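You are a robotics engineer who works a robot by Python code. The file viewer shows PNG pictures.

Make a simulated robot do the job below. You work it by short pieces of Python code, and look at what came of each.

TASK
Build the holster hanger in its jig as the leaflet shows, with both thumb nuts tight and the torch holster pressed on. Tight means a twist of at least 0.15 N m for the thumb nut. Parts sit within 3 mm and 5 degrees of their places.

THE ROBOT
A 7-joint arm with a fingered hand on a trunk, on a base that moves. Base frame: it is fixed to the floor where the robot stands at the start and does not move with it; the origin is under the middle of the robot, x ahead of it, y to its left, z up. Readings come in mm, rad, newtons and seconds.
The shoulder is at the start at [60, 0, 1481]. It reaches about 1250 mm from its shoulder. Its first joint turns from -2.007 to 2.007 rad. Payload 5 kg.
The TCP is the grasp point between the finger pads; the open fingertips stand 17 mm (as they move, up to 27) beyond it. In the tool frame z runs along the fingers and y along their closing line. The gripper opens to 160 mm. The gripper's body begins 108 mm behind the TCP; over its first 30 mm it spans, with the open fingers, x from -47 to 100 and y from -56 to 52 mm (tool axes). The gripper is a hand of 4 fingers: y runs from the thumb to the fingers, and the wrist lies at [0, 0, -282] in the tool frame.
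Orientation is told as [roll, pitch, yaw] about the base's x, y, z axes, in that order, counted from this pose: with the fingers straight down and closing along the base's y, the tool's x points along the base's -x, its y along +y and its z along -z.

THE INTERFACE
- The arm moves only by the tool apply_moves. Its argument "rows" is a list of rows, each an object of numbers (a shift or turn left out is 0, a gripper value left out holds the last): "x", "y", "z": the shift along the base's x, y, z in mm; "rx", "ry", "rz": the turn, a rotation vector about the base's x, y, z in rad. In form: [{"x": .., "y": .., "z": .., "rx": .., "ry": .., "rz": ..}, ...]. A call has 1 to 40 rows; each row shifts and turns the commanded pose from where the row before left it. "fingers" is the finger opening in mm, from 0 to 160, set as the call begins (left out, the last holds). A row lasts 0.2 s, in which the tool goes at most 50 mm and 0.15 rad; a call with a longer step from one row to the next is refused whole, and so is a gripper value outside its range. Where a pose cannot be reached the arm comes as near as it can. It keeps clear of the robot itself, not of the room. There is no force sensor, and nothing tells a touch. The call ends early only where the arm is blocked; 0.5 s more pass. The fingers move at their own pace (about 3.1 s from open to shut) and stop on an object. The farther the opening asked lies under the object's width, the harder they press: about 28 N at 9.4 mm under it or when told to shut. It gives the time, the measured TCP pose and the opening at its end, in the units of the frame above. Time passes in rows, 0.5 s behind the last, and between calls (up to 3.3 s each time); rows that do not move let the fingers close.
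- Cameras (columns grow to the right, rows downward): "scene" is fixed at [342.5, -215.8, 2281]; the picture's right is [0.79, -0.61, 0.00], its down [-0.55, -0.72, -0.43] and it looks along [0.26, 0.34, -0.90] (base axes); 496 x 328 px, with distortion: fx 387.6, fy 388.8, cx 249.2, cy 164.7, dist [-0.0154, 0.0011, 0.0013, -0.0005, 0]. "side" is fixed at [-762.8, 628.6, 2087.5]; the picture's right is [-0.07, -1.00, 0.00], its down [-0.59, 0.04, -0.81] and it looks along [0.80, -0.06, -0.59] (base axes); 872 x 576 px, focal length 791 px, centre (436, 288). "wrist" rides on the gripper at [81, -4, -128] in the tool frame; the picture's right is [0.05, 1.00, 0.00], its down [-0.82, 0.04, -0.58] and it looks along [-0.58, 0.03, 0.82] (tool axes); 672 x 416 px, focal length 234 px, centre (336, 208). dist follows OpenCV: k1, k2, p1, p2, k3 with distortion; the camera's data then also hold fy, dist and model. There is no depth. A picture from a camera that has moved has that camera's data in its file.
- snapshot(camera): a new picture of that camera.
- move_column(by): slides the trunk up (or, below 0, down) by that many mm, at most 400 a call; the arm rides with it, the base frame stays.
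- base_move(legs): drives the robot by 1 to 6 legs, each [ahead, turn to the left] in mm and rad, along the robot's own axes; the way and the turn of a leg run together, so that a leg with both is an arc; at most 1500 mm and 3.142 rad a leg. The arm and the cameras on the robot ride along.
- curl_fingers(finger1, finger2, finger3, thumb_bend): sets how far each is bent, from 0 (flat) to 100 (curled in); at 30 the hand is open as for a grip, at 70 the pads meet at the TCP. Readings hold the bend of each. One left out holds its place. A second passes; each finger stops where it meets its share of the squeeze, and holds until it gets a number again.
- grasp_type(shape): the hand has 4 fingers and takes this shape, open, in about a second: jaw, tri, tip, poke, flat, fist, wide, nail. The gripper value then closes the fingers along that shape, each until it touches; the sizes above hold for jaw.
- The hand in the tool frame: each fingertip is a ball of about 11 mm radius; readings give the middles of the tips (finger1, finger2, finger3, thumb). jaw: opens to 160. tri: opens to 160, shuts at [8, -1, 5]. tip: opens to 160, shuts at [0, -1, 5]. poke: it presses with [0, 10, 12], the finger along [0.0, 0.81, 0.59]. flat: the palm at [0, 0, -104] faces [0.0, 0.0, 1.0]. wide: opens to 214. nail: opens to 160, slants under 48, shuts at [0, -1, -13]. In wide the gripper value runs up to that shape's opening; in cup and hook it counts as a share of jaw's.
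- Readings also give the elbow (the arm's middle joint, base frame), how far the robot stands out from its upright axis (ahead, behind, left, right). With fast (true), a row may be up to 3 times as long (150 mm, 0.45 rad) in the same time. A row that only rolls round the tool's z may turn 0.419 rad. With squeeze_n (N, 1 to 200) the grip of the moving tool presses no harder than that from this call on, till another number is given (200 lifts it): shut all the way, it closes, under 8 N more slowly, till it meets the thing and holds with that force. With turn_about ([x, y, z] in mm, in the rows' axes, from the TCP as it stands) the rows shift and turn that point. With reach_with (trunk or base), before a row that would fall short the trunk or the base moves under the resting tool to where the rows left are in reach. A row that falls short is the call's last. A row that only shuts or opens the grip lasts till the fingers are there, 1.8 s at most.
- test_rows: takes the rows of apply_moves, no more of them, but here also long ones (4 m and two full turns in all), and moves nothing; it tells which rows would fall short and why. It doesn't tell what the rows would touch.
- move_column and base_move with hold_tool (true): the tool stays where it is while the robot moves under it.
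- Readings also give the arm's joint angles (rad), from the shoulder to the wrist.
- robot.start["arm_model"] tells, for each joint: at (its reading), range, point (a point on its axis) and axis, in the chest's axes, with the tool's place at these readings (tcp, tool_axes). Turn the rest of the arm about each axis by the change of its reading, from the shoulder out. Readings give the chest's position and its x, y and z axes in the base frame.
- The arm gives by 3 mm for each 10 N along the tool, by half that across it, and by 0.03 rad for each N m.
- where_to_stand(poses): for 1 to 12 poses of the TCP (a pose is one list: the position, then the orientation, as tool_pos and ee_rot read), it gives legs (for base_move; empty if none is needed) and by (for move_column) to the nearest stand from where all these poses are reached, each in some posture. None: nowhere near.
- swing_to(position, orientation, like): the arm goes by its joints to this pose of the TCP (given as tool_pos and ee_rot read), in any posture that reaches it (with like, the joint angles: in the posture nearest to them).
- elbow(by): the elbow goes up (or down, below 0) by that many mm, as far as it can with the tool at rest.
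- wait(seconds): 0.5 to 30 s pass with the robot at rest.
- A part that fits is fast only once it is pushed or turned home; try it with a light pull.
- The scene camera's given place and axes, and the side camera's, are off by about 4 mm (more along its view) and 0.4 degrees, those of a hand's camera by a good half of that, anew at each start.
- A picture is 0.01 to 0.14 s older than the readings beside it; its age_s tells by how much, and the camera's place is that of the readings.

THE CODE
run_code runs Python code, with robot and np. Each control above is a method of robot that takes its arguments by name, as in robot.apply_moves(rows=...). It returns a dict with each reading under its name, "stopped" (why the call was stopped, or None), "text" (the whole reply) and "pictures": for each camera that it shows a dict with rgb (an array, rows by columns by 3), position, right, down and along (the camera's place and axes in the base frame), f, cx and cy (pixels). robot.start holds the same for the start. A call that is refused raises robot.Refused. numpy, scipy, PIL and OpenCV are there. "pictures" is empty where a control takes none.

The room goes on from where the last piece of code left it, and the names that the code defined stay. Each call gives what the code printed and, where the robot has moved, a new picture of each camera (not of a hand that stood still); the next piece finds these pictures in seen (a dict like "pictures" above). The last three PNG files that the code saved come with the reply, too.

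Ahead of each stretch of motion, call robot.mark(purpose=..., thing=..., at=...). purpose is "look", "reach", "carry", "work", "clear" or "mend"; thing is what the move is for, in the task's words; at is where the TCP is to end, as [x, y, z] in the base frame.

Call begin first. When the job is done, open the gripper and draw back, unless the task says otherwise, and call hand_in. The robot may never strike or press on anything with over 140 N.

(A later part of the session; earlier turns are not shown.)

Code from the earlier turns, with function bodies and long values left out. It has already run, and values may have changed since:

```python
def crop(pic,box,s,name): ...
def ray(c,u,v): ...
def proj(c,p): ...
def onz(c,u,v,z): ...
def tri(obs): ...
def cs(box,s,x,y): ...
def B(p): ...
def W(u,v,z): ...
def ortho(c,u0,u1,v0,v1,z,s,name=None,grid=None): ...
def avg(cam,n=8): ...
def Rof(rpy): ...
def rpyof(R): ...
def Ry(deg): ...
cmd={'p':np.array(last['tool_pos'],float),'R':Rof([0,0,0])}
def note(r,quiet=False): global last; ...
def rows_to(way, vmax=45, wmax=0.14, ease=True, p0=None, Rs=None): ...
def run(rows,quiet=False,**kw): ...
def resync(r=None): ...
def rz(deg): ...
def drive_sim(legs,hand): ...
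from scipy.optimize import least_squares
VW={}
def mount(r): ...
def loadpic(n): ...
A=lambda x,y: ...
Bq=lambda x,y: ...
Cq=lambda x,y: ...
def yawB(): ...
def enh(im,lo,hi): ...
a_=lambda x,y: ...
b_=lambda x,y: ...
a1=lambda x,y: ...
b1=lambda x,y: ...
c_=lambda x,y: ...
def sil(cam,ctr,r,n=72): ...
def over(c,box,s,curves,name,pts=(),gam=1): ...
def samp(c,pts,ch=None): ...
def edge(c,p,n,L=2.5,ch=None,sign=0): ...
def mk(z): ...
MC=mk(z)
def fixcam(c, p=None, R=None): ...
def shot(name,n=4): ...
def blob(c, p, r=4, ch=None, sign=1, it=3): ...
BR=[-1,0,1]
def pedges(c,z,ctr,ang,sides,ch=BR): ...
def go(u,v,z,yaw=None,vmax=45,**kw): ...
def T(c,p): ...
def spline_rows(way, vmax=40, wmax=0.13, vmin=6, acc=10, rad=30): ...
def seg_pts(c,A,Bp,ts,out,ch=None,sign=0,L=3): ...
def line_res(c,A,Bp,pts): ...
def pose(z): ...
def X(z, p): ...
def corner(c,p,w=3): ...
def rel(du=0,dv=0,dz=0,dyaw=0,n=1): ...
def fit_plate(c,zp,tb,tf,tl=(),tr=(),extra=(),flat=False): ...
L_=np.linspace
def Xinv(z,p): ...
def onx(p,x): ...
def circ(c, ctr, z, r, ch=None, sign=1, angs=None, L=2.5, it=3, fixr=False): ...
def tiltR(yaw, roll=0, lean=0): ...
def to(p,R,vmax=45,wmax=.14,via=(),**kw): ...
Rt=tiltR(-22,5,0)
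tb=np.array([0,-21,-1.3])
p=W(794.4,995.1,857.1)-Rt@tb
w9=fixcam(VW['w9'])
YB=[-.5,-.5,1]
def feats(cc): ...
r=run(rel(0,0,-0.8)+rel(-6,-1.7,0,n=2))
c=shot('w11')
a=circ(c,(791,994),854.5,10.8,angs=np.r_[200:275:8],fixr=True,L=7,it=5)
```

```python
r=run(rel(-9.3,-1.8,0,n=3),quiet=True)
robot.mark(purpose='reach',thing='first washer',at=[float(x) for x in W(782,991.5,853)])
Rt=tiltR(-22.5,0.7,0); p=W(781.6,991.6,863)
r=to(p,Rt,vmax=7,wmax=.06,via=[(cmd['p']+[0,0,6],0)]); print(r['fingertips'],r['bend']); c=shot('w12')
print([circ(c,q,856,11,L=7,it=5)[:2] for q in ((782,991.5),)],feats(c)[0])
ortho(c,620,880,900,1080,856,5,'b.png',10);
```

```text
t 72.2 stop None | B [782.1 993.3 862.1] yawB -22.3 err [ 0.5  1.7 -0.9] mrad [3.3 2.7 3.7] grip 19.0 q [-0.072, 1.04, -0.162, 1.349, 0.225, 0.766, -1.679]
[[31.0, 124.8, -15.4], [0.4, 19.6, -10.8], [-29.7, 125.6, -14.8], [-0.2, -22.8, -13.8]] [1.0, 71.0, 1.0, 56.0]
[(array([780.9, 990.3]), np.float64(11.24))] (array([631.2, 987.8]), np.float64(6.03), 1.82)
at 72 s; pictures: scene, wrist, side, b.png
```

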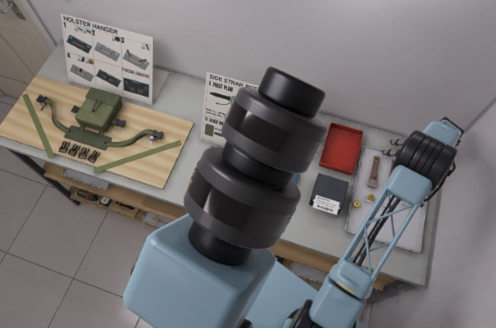

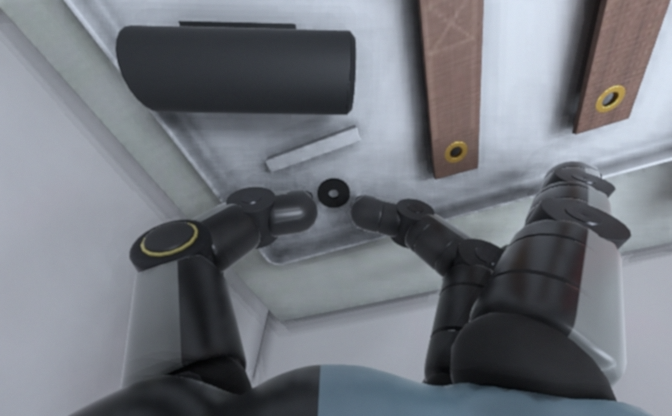

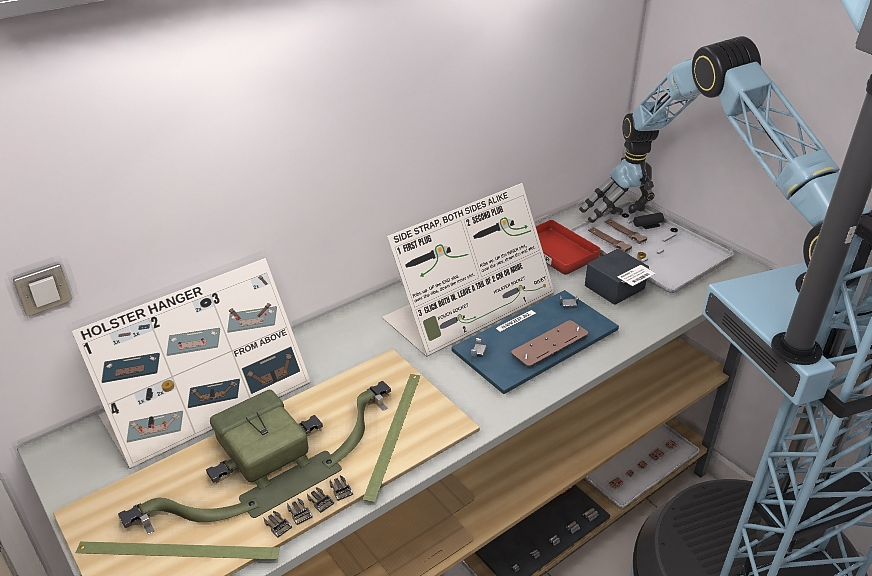

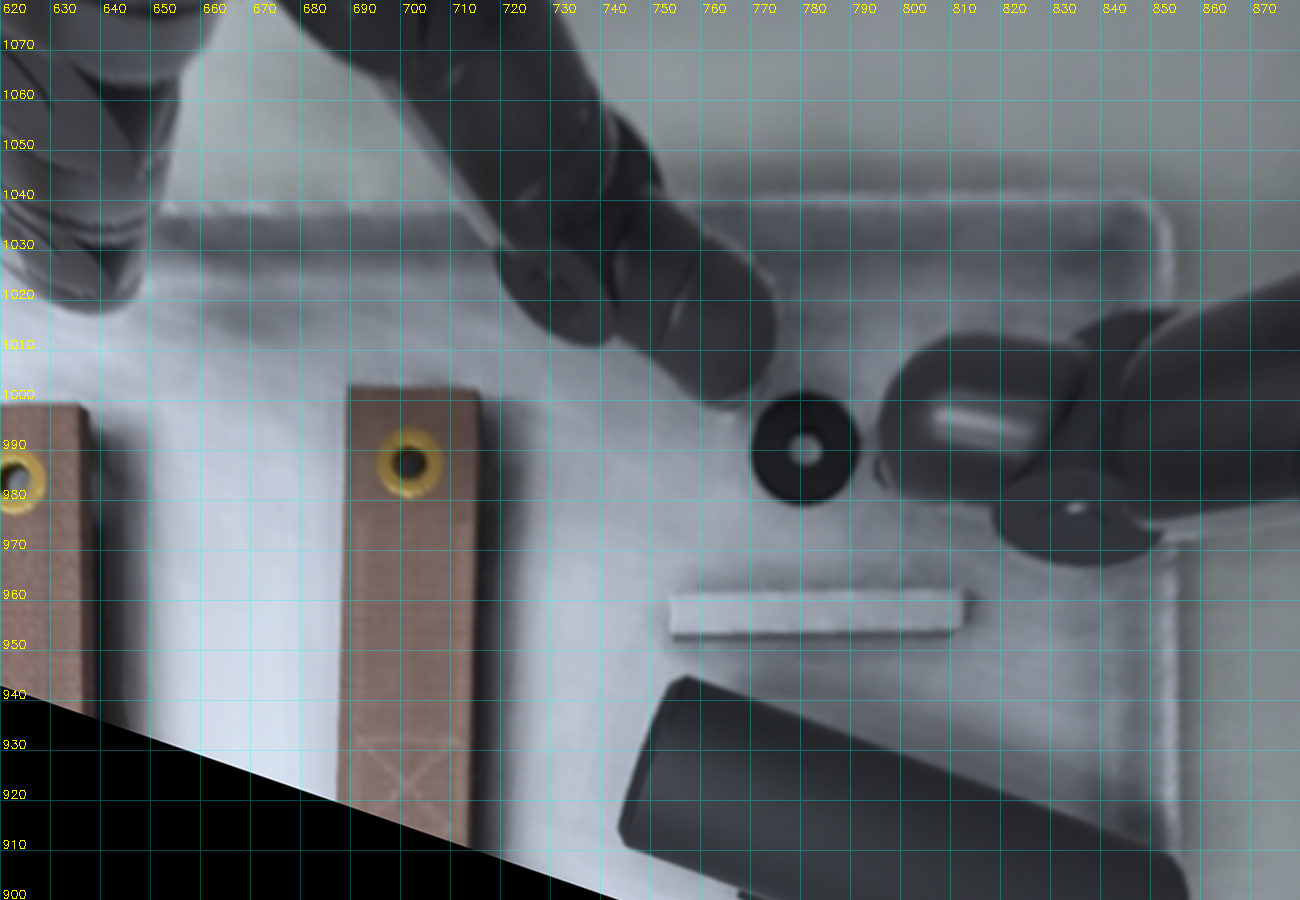

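```python
Rt=tiltR(-22,0,0); p=W(780.9,990.3,852.3)-Rt@[0,-0.5,0]
r=to(p,Rt,vmax=4,wmax=.06,via=[(p+[0,0,6],1)]); print(r['fingertips'],r['bend']); c=shot('w13')
a=circ(c,(780.9,990.3),854.5,10.8,angs=np.r_[185:315:8],fixr=True); print(a,T(c,W(*a[0],854.5)))
over(c,(260,150,420,260),9,[],'a.png',gam=.55)
```

```text
t 73.1 stop None | B [781.2 991.2 852.8] yawB -22.3 err [0.8 0.8 0.5] mrad [ 4.5  0.3 -5. ] grip 19.6 q [-0.08, 1.052, -0.168, 1.351, 0.218, 0.754, -1.669]
[[31.0, 124.8, -15.4], [0.0, 20.1, -12.0], [-29.7, 125.6, -14.8], [-0.2, -22.8, -13.8]] [1.0, 71.0, 1.0, 56.0]
(array([780.6, 990.2]), 10.8, 0.05) [ 0.2 -0.3 -2.2]
at 73 s; pictures: scene, wrist, side, a.png
```

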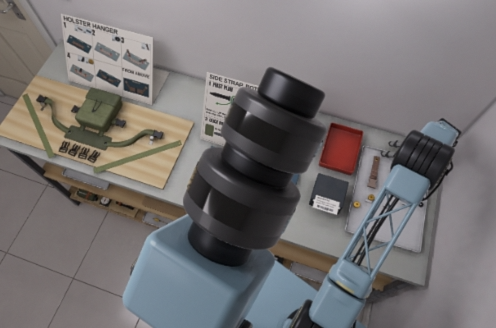

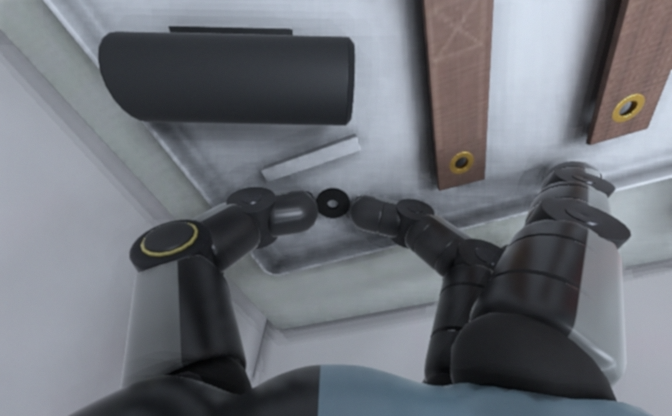

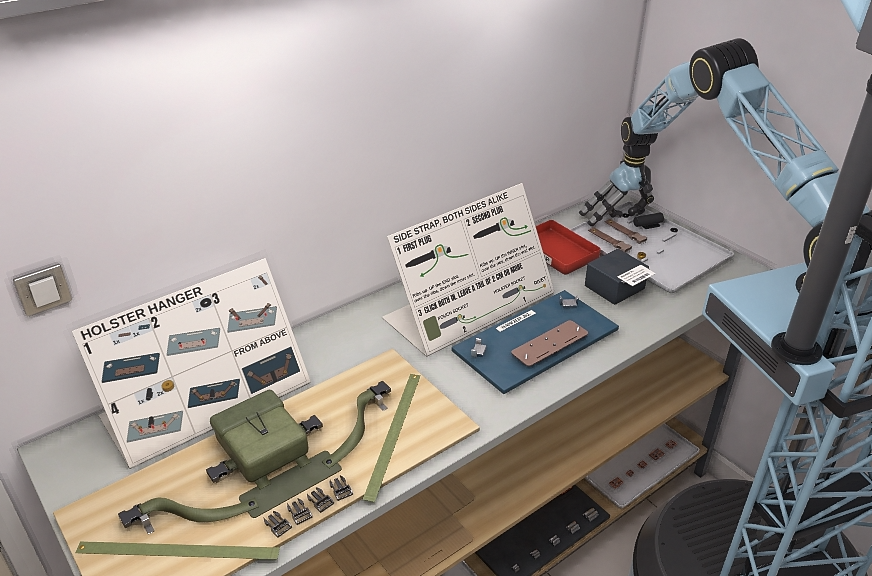

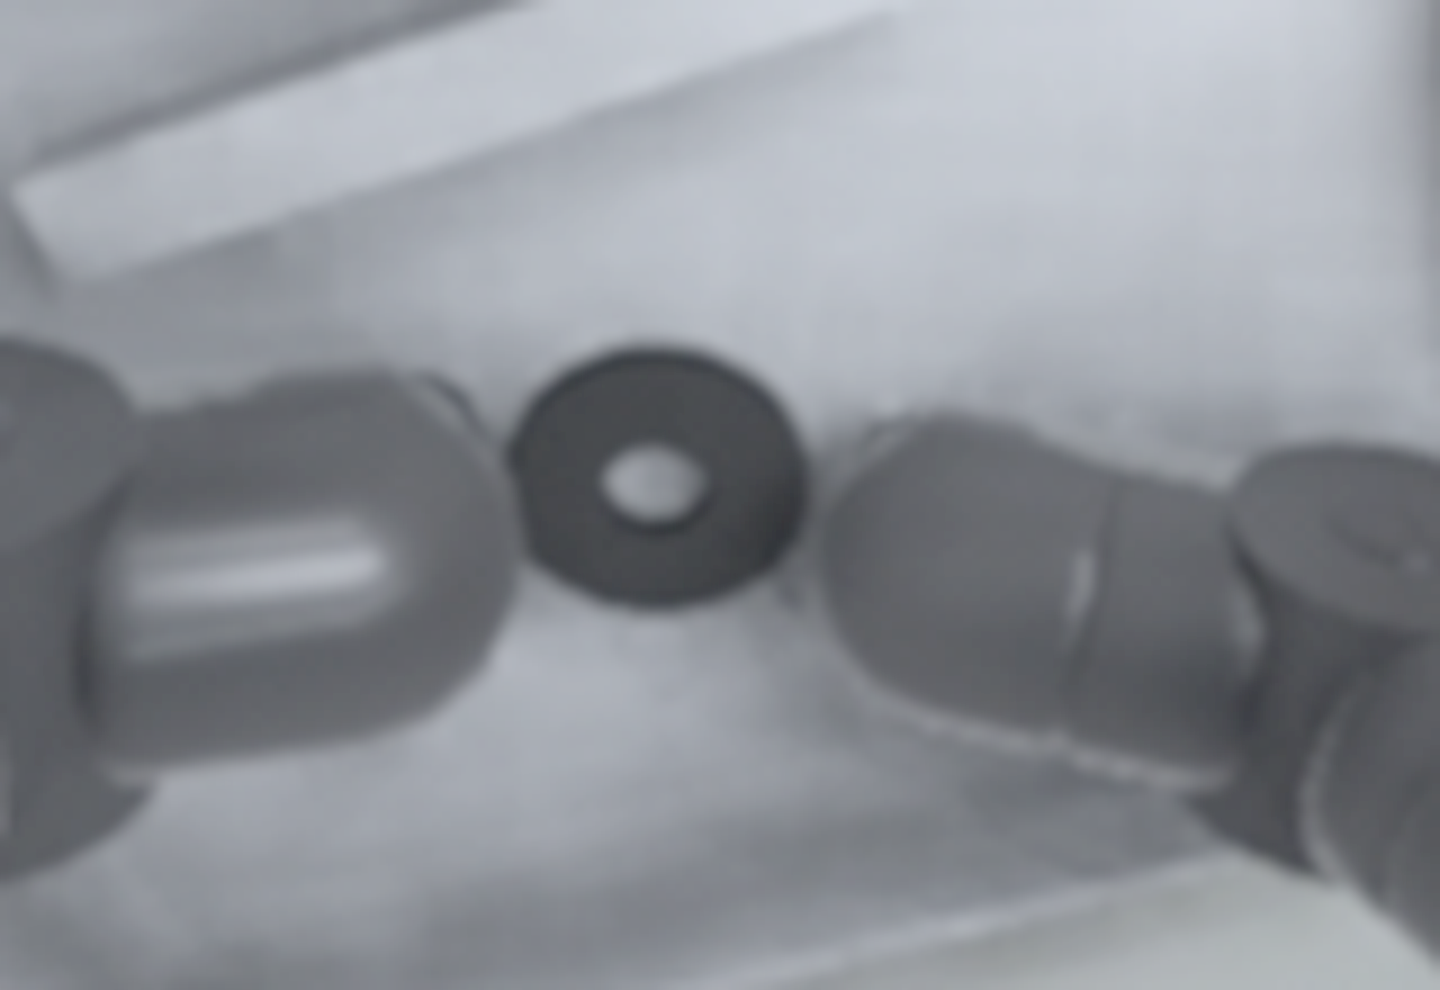

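```python
r=run(rel(0,0,-0.5)+rel(n=2)+rel(0,0,4)+rel(0,0,24,n=3),fingers=2,squeeze_n=5); print(r['fingertips'],r['bend']); c=shot('w14')
robot.mark(purpose='carry',thing='first washer',at=[float(x) for x in W(77,682,884)])
over(c,(260,150,420,260),9,[],'a.png',gam=.55)
```

```text
t 75.0 stop None | B [782.2 992.4 879.3] yawB -21.9 err [ 1.7  1.9 -0.5] mrad [-0.9  0.4  1. ] grip 15.1 q [-0.082, 1.016, -0.169, 1.356, 0.204, 0.785, -1.665]
[[29.9, 106.7, -1.1], [-0.2, 17.5, -12.4], [-29.8, 106.3, 0.2], [0.1, -21.4, -13.6]] [16.0, 72.0, 17.0, 57.0]
at 75 s; pictures: scene, wrist, side, a.png
```

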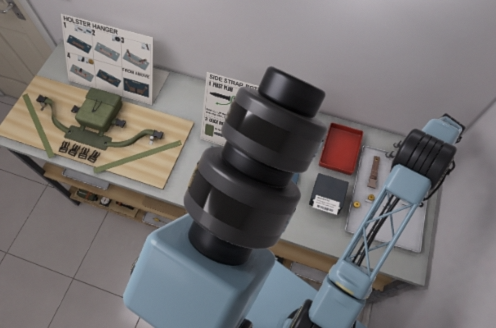

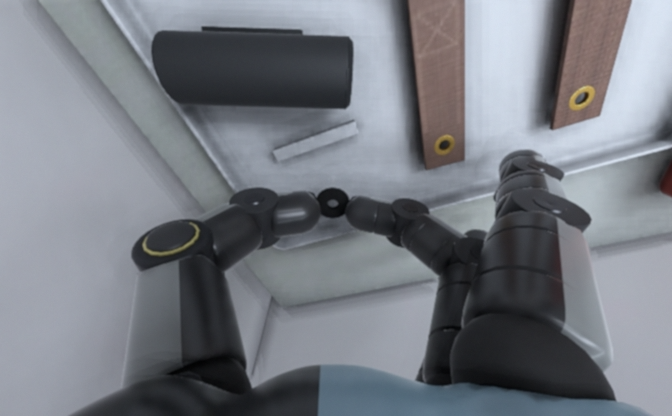

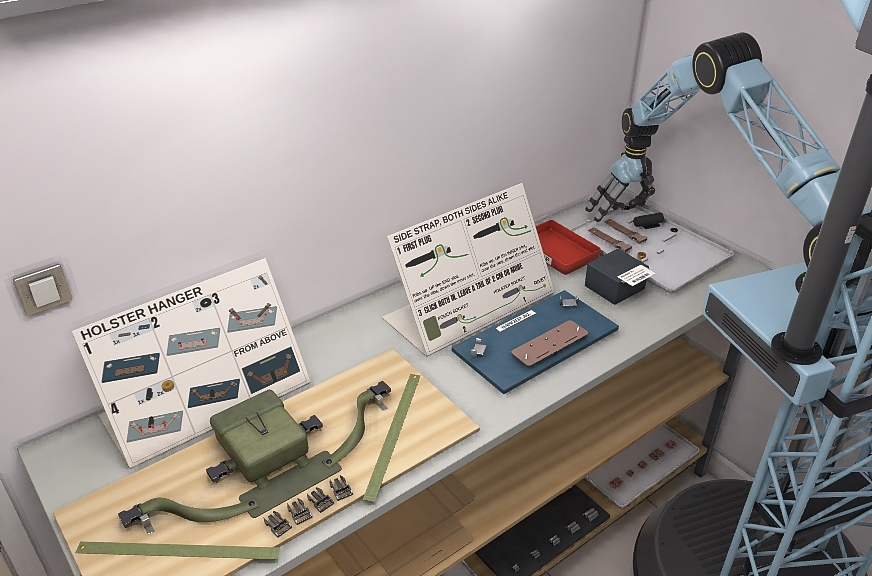

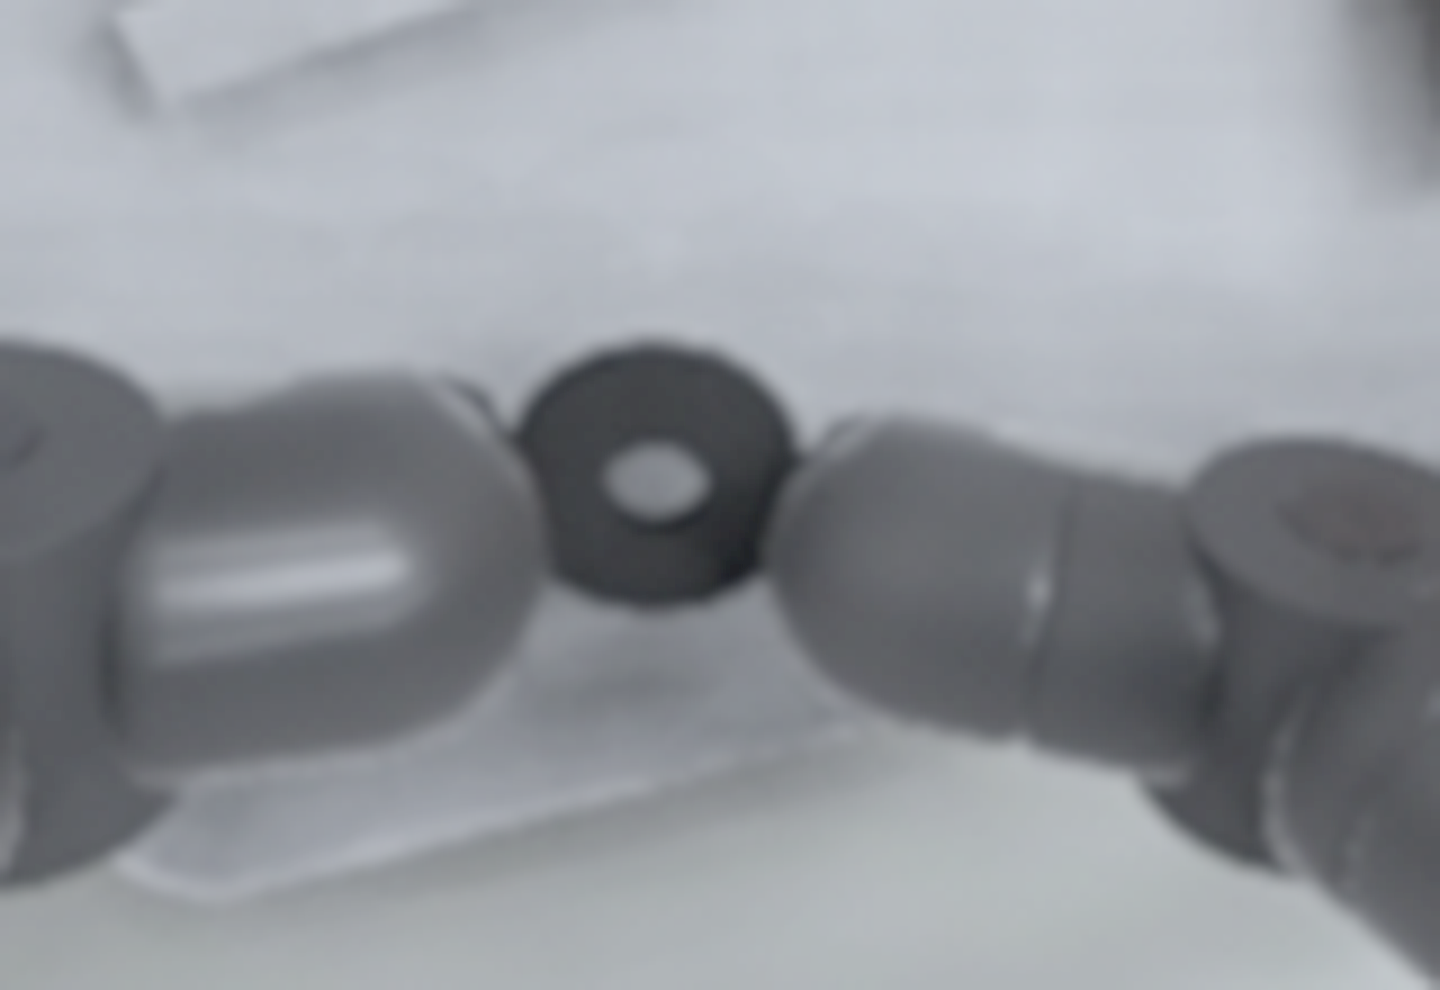

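```python
r=robot.curl_fingers(finger1=0,finger3=0); note(r); print(r['fingertips'],r['bend'])
tot=0-yawB()
rows=spline_rows([(W(760,950,985),2),(W(420,720,990),tot*.6),(W(110,682,975),tot),(W(77.5,681.5,915),tot)],vmax=44,wmax=0.12,vmin=10,acc=12)
r=run(rows); print(r['fingertips'],r['bend']); c=shot('p0')
over(c,(260,130,420,260),9,[],'a.png',gam=.7)
ortho(c,20,280,630,760,880,6,'b.png',10);
```

```text
t 75.9 stop None | B [782.  992.2 879.4] yawB -21.9 err [ 1.6  1.7 -0.4] mrad [-0.6  1.3  1. ] grip 117.6 q [-0.082, 1.016, -0.169, 1.358, 0.206, 0.784, -1.665]
[[29.7, 108.9, -1.1], [-0.2, 17.5, -12.4], [-30.2, 113.3, -5.0], [0.1, -21.4, -13.6]] [15.0, 72.0, 12.0, 57.0]
t 81.2 stop None | B [ 78.7 682.9 914.5] yawB 0.1 err [ 1.2  1.4 -0.5] mrad [-0.  3.  2.] grip 117.4 q [-1.164, 0.717, -0.087, 1.925, 0.12, 0.503, -0.902]
[[29.7, 108.9, -1.1], [-0.2, 17.5, -12.4], [-28.9, 115.0, -6.5], [0.1, -21.4, -13.6]] [15.0, 72.0, 11.0, 57.0]
at 81 s; pictures: scene, wrist, side, a.png, b.png
```

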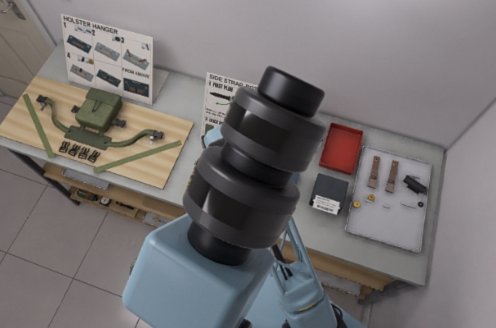

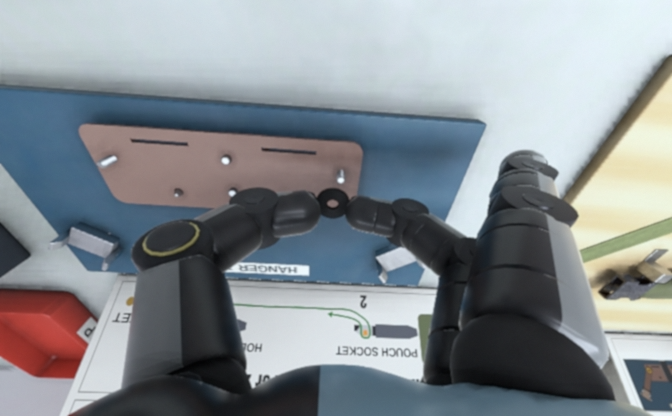

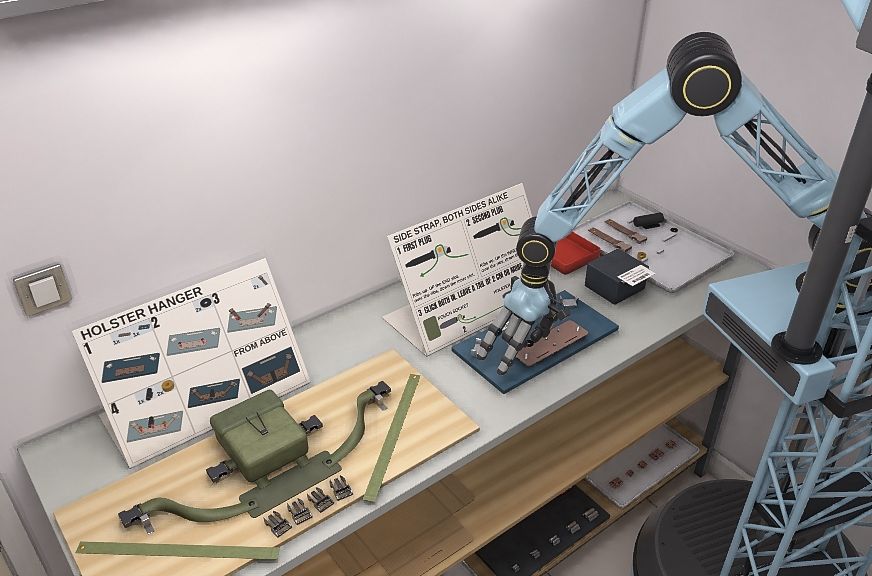

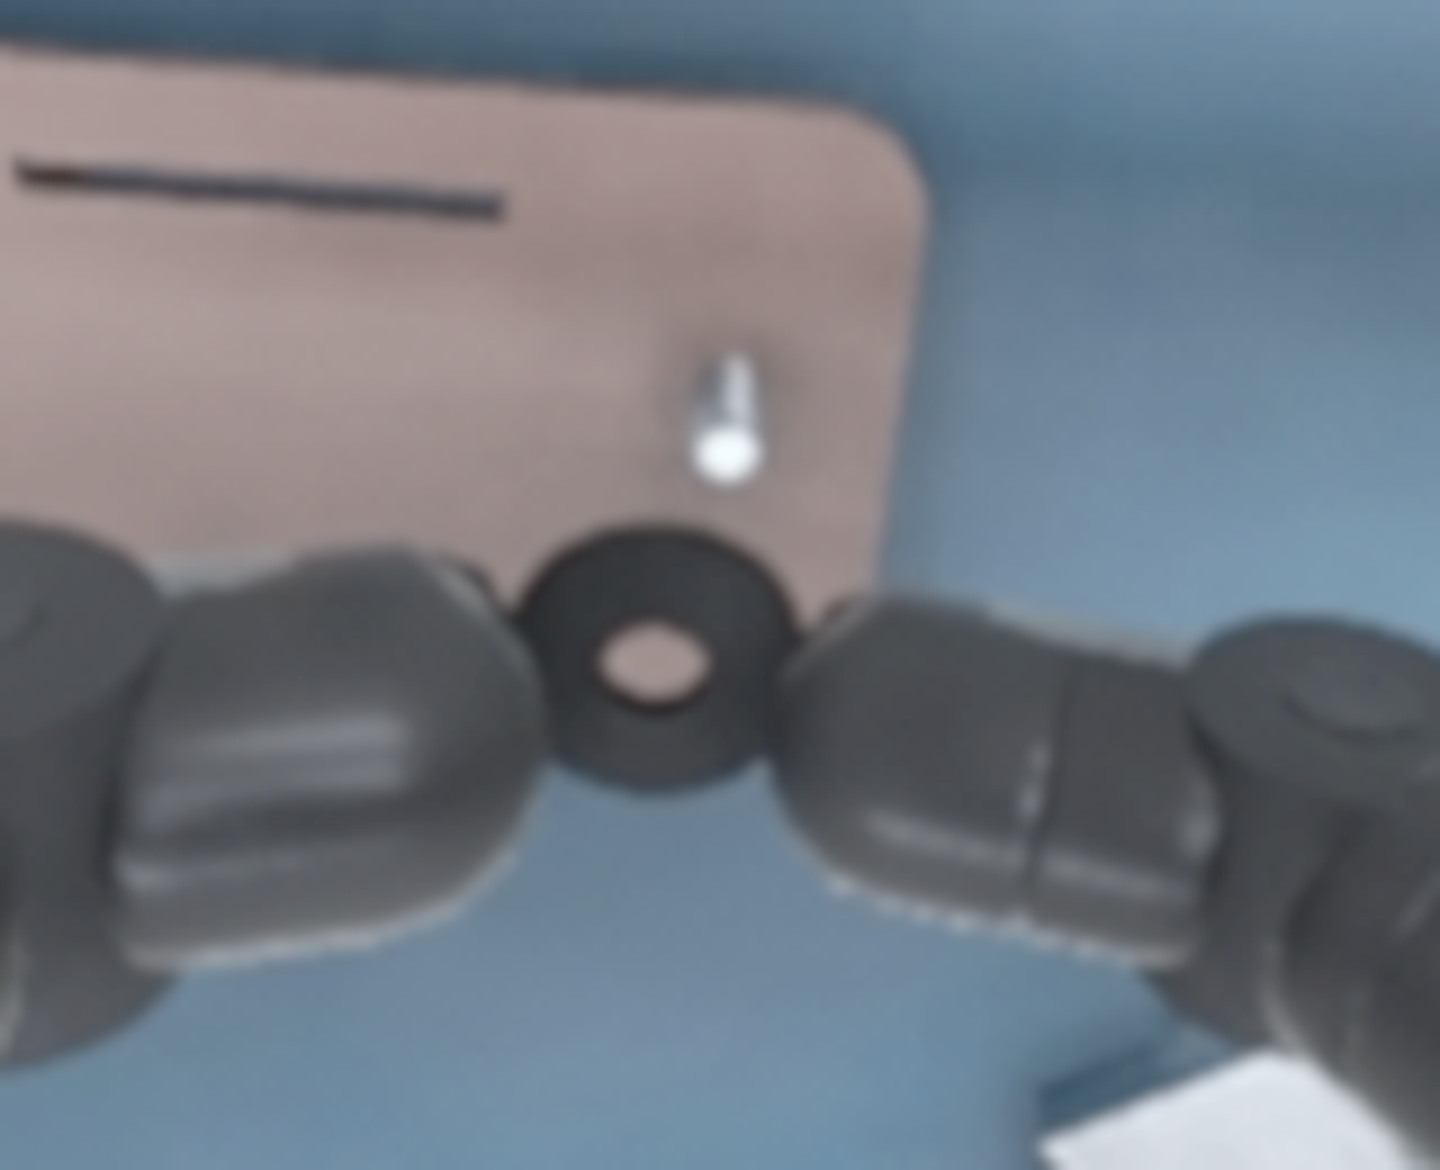

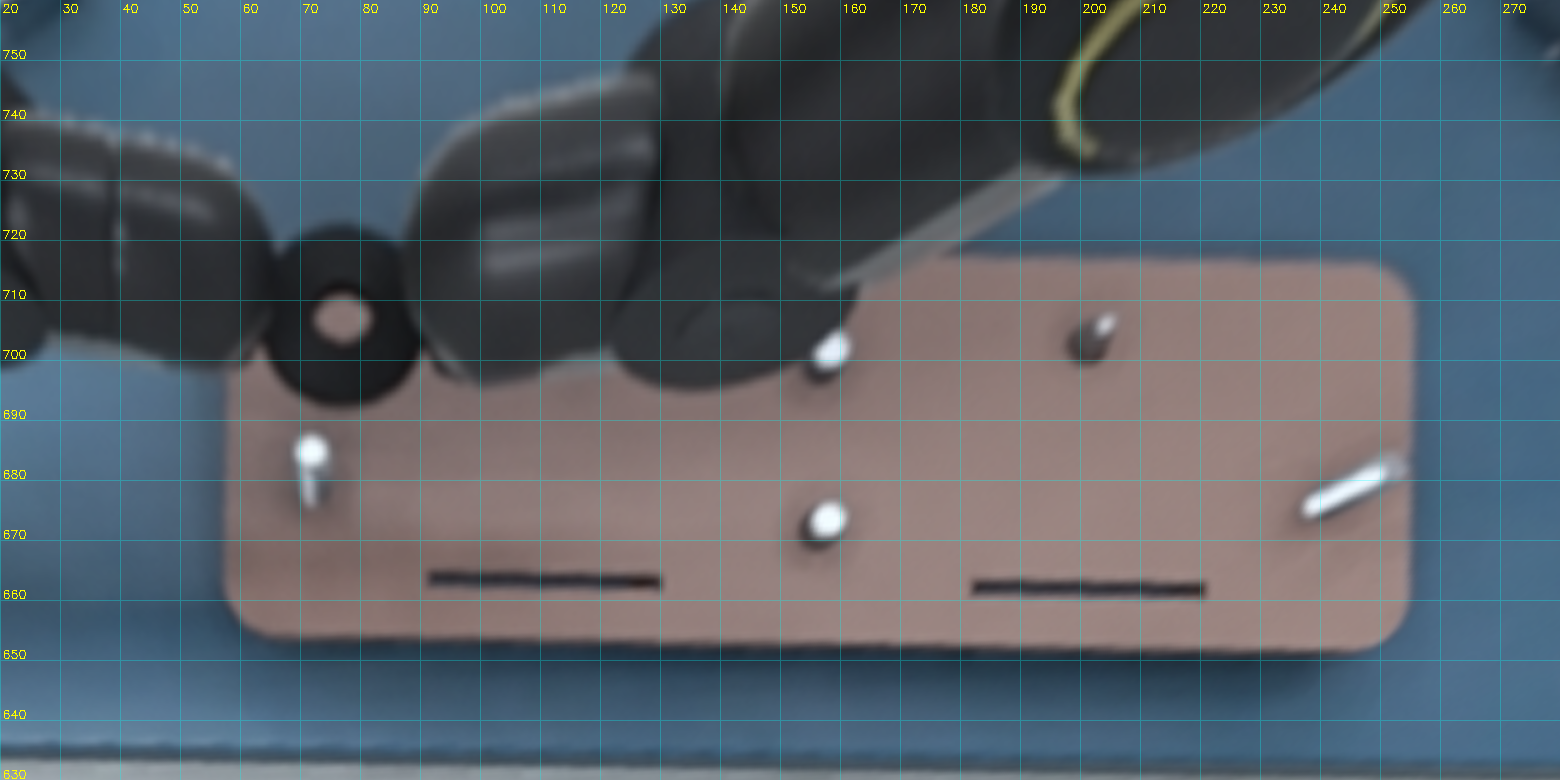

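```python
HW=32.4
def fit_plate(c,zp,tb=(),tf=(),tl=(),tr=(),extra=(),tiltsd=.004,pr=True,Ls=(6,3,2.5)):
    segs=[((-90,HW,0),(90,HW,0),(0,1,0),tb),((-90,-HW,0),(90,-HW,0),(0,-1,0),tf),((-100,-22,0),(-100,22,0),(-1,0,0),tl),((100,-22,0),(100,22,0),(1,0,0),tr)]
    segs=[s for s in segs if len(s[3])]; zp=np.array(zp,float)
    for L in Ls:
        M=[seg_pts(c,X(zp,a),X(zp,b),ts,X(zp,o)-X(zp,(0,0,0)),ch=BR,sign=1,L=L) for a,b,o,ts in segs]
        def res(z):
            out=[line_res(c,X(z,a),X(z,b),m)/.3 for (a,b,o,ts),m in zip(segs,M) if len(m)]
            out+=[(proj(c,X(z,p))[0]-q)/.3 for p,q in extra]+[z[3:5]/tiltsd]
            return np.concatenate(out)
        f=least_squares(res,zp,loss='soft_l1'); zp=f.x
    if pr: print('plate',zp[:3],np.degrees(zp[3:6]).round(2).tolist(),'cost',round(f.cost,1),len(f.fun))
    return zp
zp=fit_plate(c,[157.3,686,878.3,0,0,np.radians(-.8)],L_(.65,1,6),L_(0,1,12),L_(0,.6,5),L_(0,1,5))
sL=blob(c,(340.8,180.5),3.8,None,1); sR=proj(c,W(252.7,682.2,880))[0]; print(sL)
for h in (13,14,15): print(h,Xinv(zp,onz(c,*sL[0],zp[2]+h)),Xinv(zp,onz(c,*sR,zp[2]+h)),B(onz(c,*sL[0],zp[2]+h)))
hw=blob(c,(332.8,203.6),5.3,None,1); print(hw)
def atz_tool(p,z):
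    o,d=ray(MC,*p); return o+d*(z-o[2])/d[2]
print([atz_tool(hw[0],z) for z in (-2.5,-3.5)])
```

```text
plate [157.3 685.3 878.8] [1.6, 0.18, -0.67] cost 16.9 30
(array([340.9, 180.4]), (5.351162109375, 6.466129150390625))
13 [-84.8  -7.5  13. ] [82.9 -8.  13.5] [ 72.5 678.5 891.8]
14 [-84.7  -8.   14. ] [81.8 -8.5 14.5] [ 72.5 678.  892.8]
15 [-84.7  -8.5  15. ] [80.8 -9.  15.5] [ 72.6 677.4 893.8]
(array([332.7, 203.6]), (7.62338134765625, 10.830567626953124))
[array([-0.1, -0.4, -2.5]), array([ 0.6, -0.4, -3.5])]
at 81 s; pictures: none, as the robot has not moved
```

```python
p=W(72.1,678.9,891.3)
r=run(rows_to([(p+[0,0,9],rz(0)),(p,rz(0))],vmax=7)); c=shot('p1')
over(c,(300,175,370,230),18,[],'a.png',gam=.7)
zp=fit_plate(c,zp,L_(.7,1,6),L_(0,1,12),L_(0,.2,3),L_(0,1,5)); print(T(c,X(zp,(-84.6,-7.6,12.5))))
```

```text
t 82.6 stop None | B [ 73.7 678.9 889.5] yawB 0.1 err [ 1.6  0.  -1.8] mrad [-0.  3.  2.] grip 117.4 q [-1.169, 0.759, -0.077, 1.916, 0.122, 0.468, -0.892]
plate [158.  686.1 878.8] [0.58, -0.04, -0.62] cost 28.7 28
[-0.4 -1.2  0.1]
at 83 s; pictures: scene, wrist, side, a.png
```

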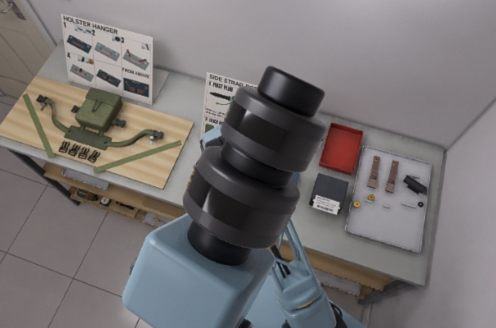

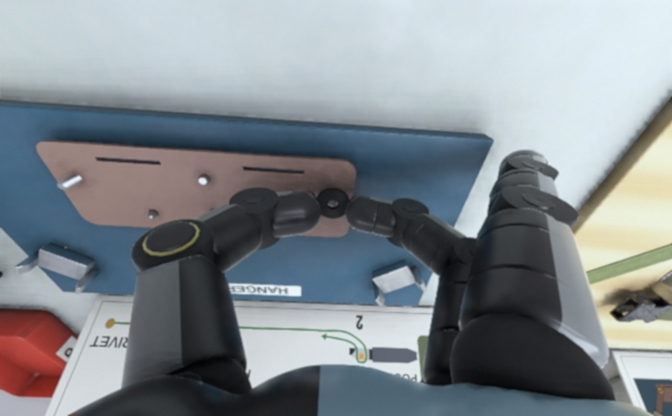

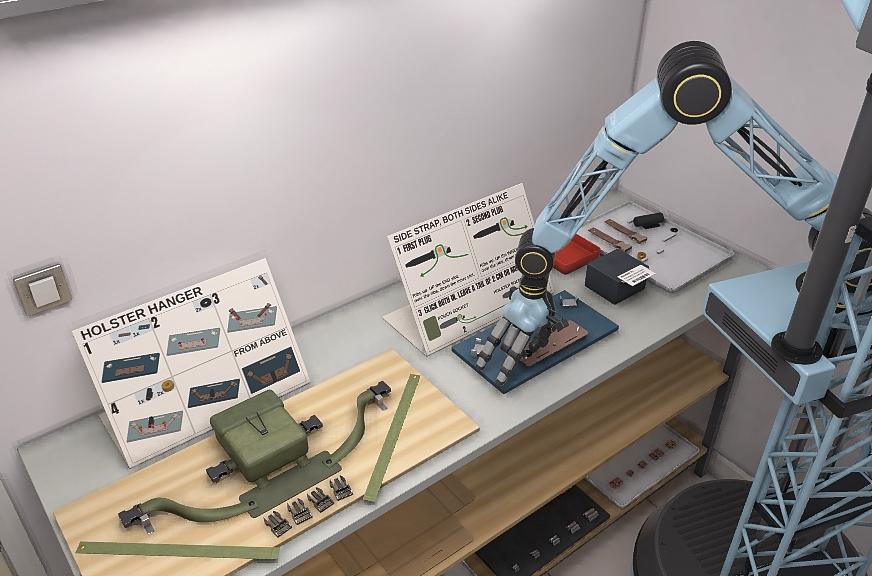

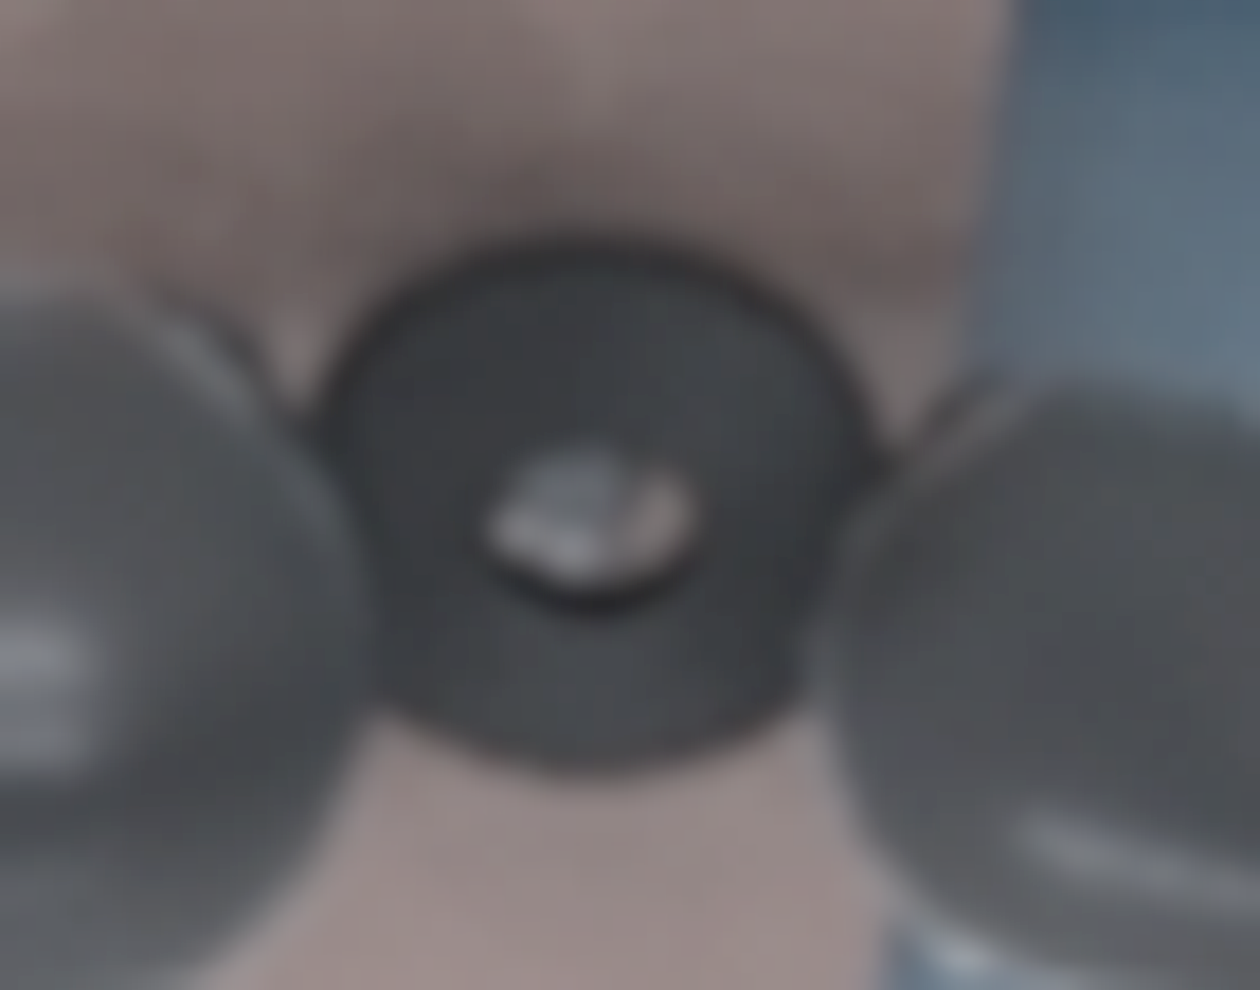

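```python
r=run(rel(0.9,0.7,0)+rel(0,0,-13.3,n=5)); c=shot('p2'); print(r['fingertips'])
over(c,(300,175,370,230),18,[],'a.png',gam=.7)
zp=fit_plate(c,zp,L_(.7,1,6),L_(0,1,12),L_(0,.1,2),L_(0,1,5)); print(T(c,X(zp,(-84.6,-7.6,0))))
```

```text
t 84.2 stop None | B [ 72.2 679.4 881.1] yawB 0.1 err [-0.8 -0.2  3.1] mrad [2. 4. 1.] grip 114.4 q [-1.162, 0.777, -0.073, 1.913, 0.12, 0.452, -0.892]
[[29.5, 104.8, 0.9], [-0.8, 17.0, -12.8], [-29.5, 117.4, -9.1], [-0.5, -20.2, -16.2]]
plate [158.4 685.6 875.9] [1.31, 0.17, 0.02] cost 27.0 27
[ 1.6 -0.8  2. ]
at 84 s; pictures: scene, wrist, side, a.png
```

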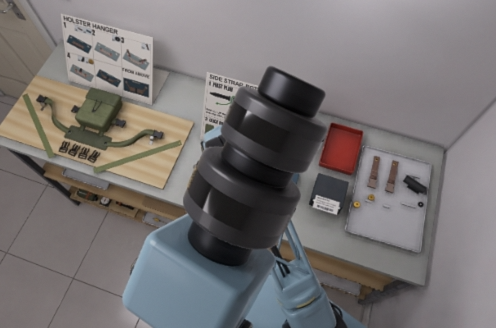

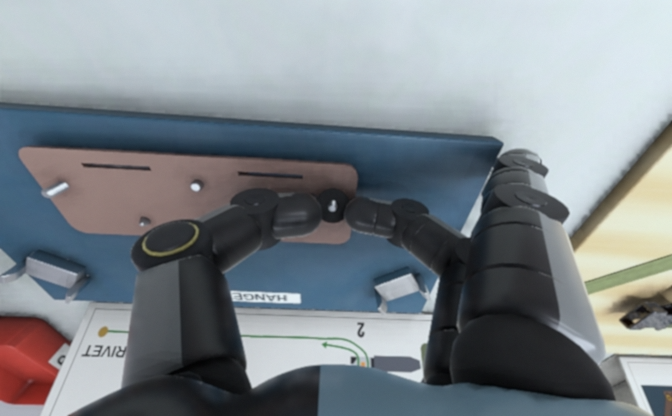

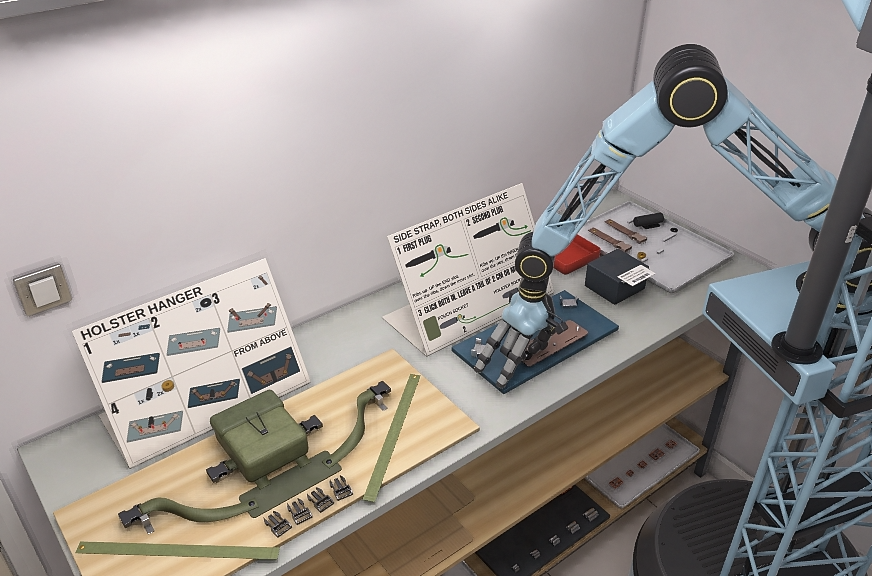

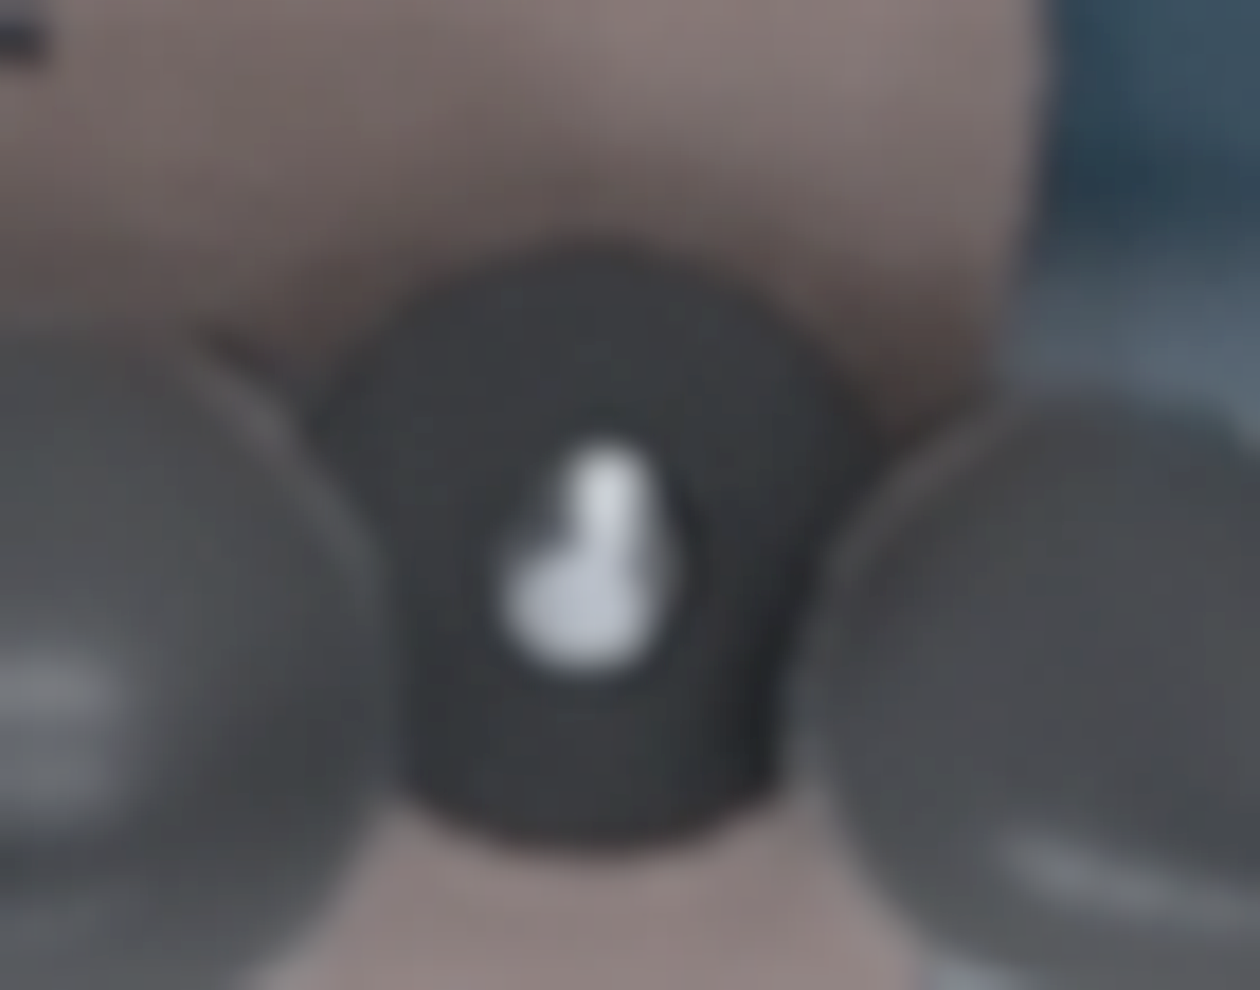

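```python
robot.mark(purpose='clear',thing='first washer',at=[float(x) for x in W(73,679.6,905)])
r=run(rel(0,0,3.5),quiet=True)
r=run(rel(n=2)+rel(0,0,24,n=3),fingers=21); c=shot('p3'); print(r['fingertips'],r['bend'])
over(c,(295,145,375,225),14,[],'a.png',gam=.7)
```

```text
t 86.7 stop None | B [ 73.8 679.  903.8] yawB 0.1 err [ 0.8 -0.6 -1.7] mrad [-0.  4.  1.] grip 20.8 q [-1.182, 0.737, -0.098, 1.922, 0.143, 0.489, -0.911]
[[30.0, 123.4, -13.9], [0.1, 20.3, -12.0], [-30.4, 125.2, -15.1], [-0.1, -23.9, -13.9]] [3.0, 71.0, 1.0, 55.0]
at 87 s; pictures: scene, wrist, side, a.png
```

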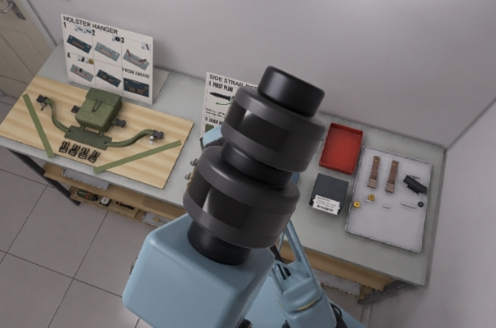

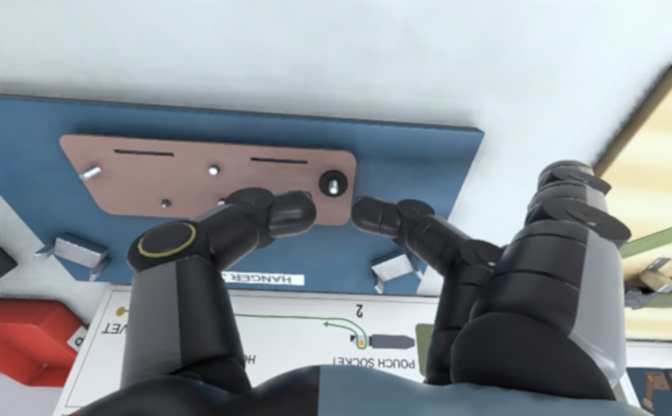

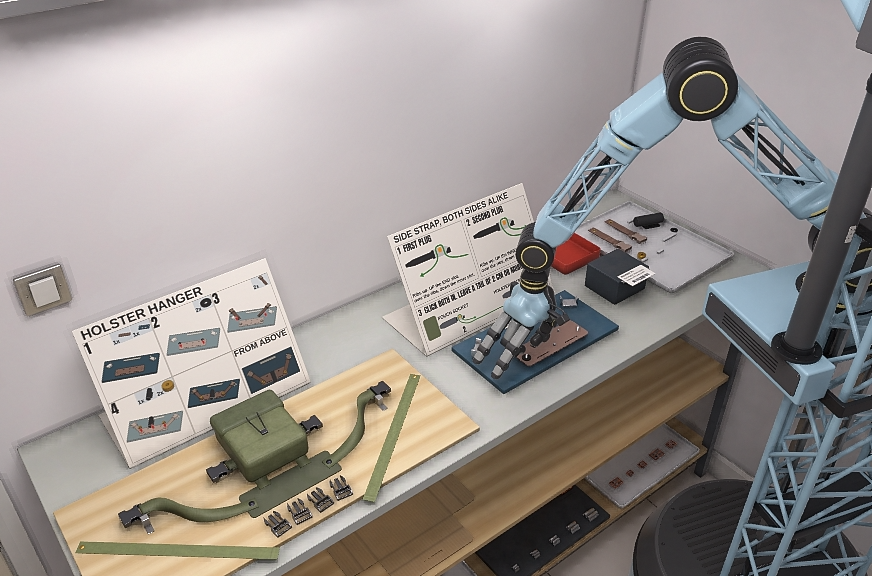

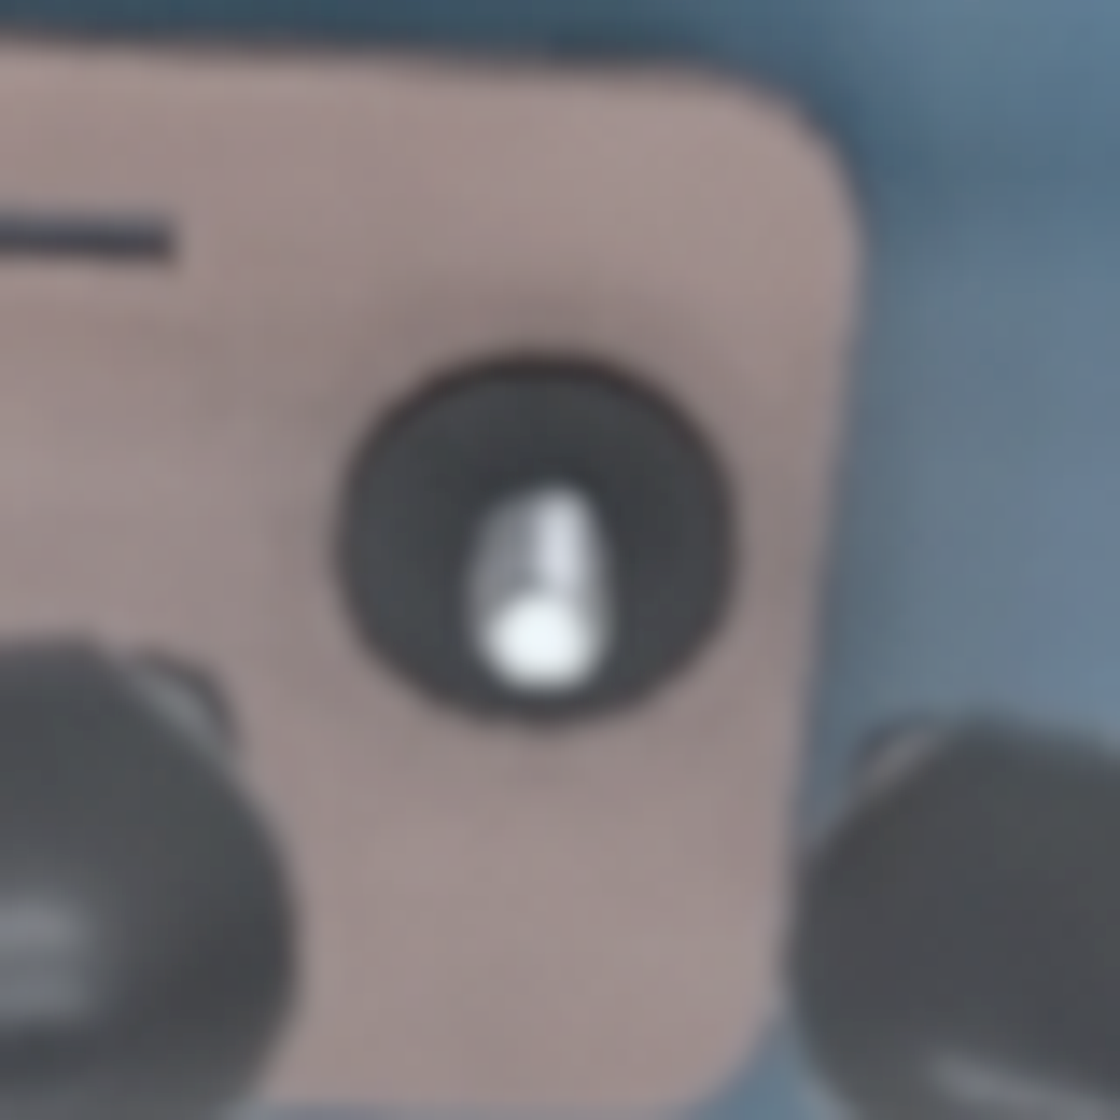

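```python
S3=avg('scene',6)
def shiftcam(c,d): o=dict(c); o['position']=np.array(c['position'])+W(*d); return o
Sc=shiftcam(S3,(-11.5,-10.5,0))
ortho(Sc,520,920,620,1080,856,2.6,'a.png',20)
Rt=tiltR(0,6,0); tb=np.array([0,-52,17.]); p=W(832,843,882)-Rt@tb
print(B(p))
```

```text
[782.1 843.  904.3]
at 87 s; pictures: a.png
```

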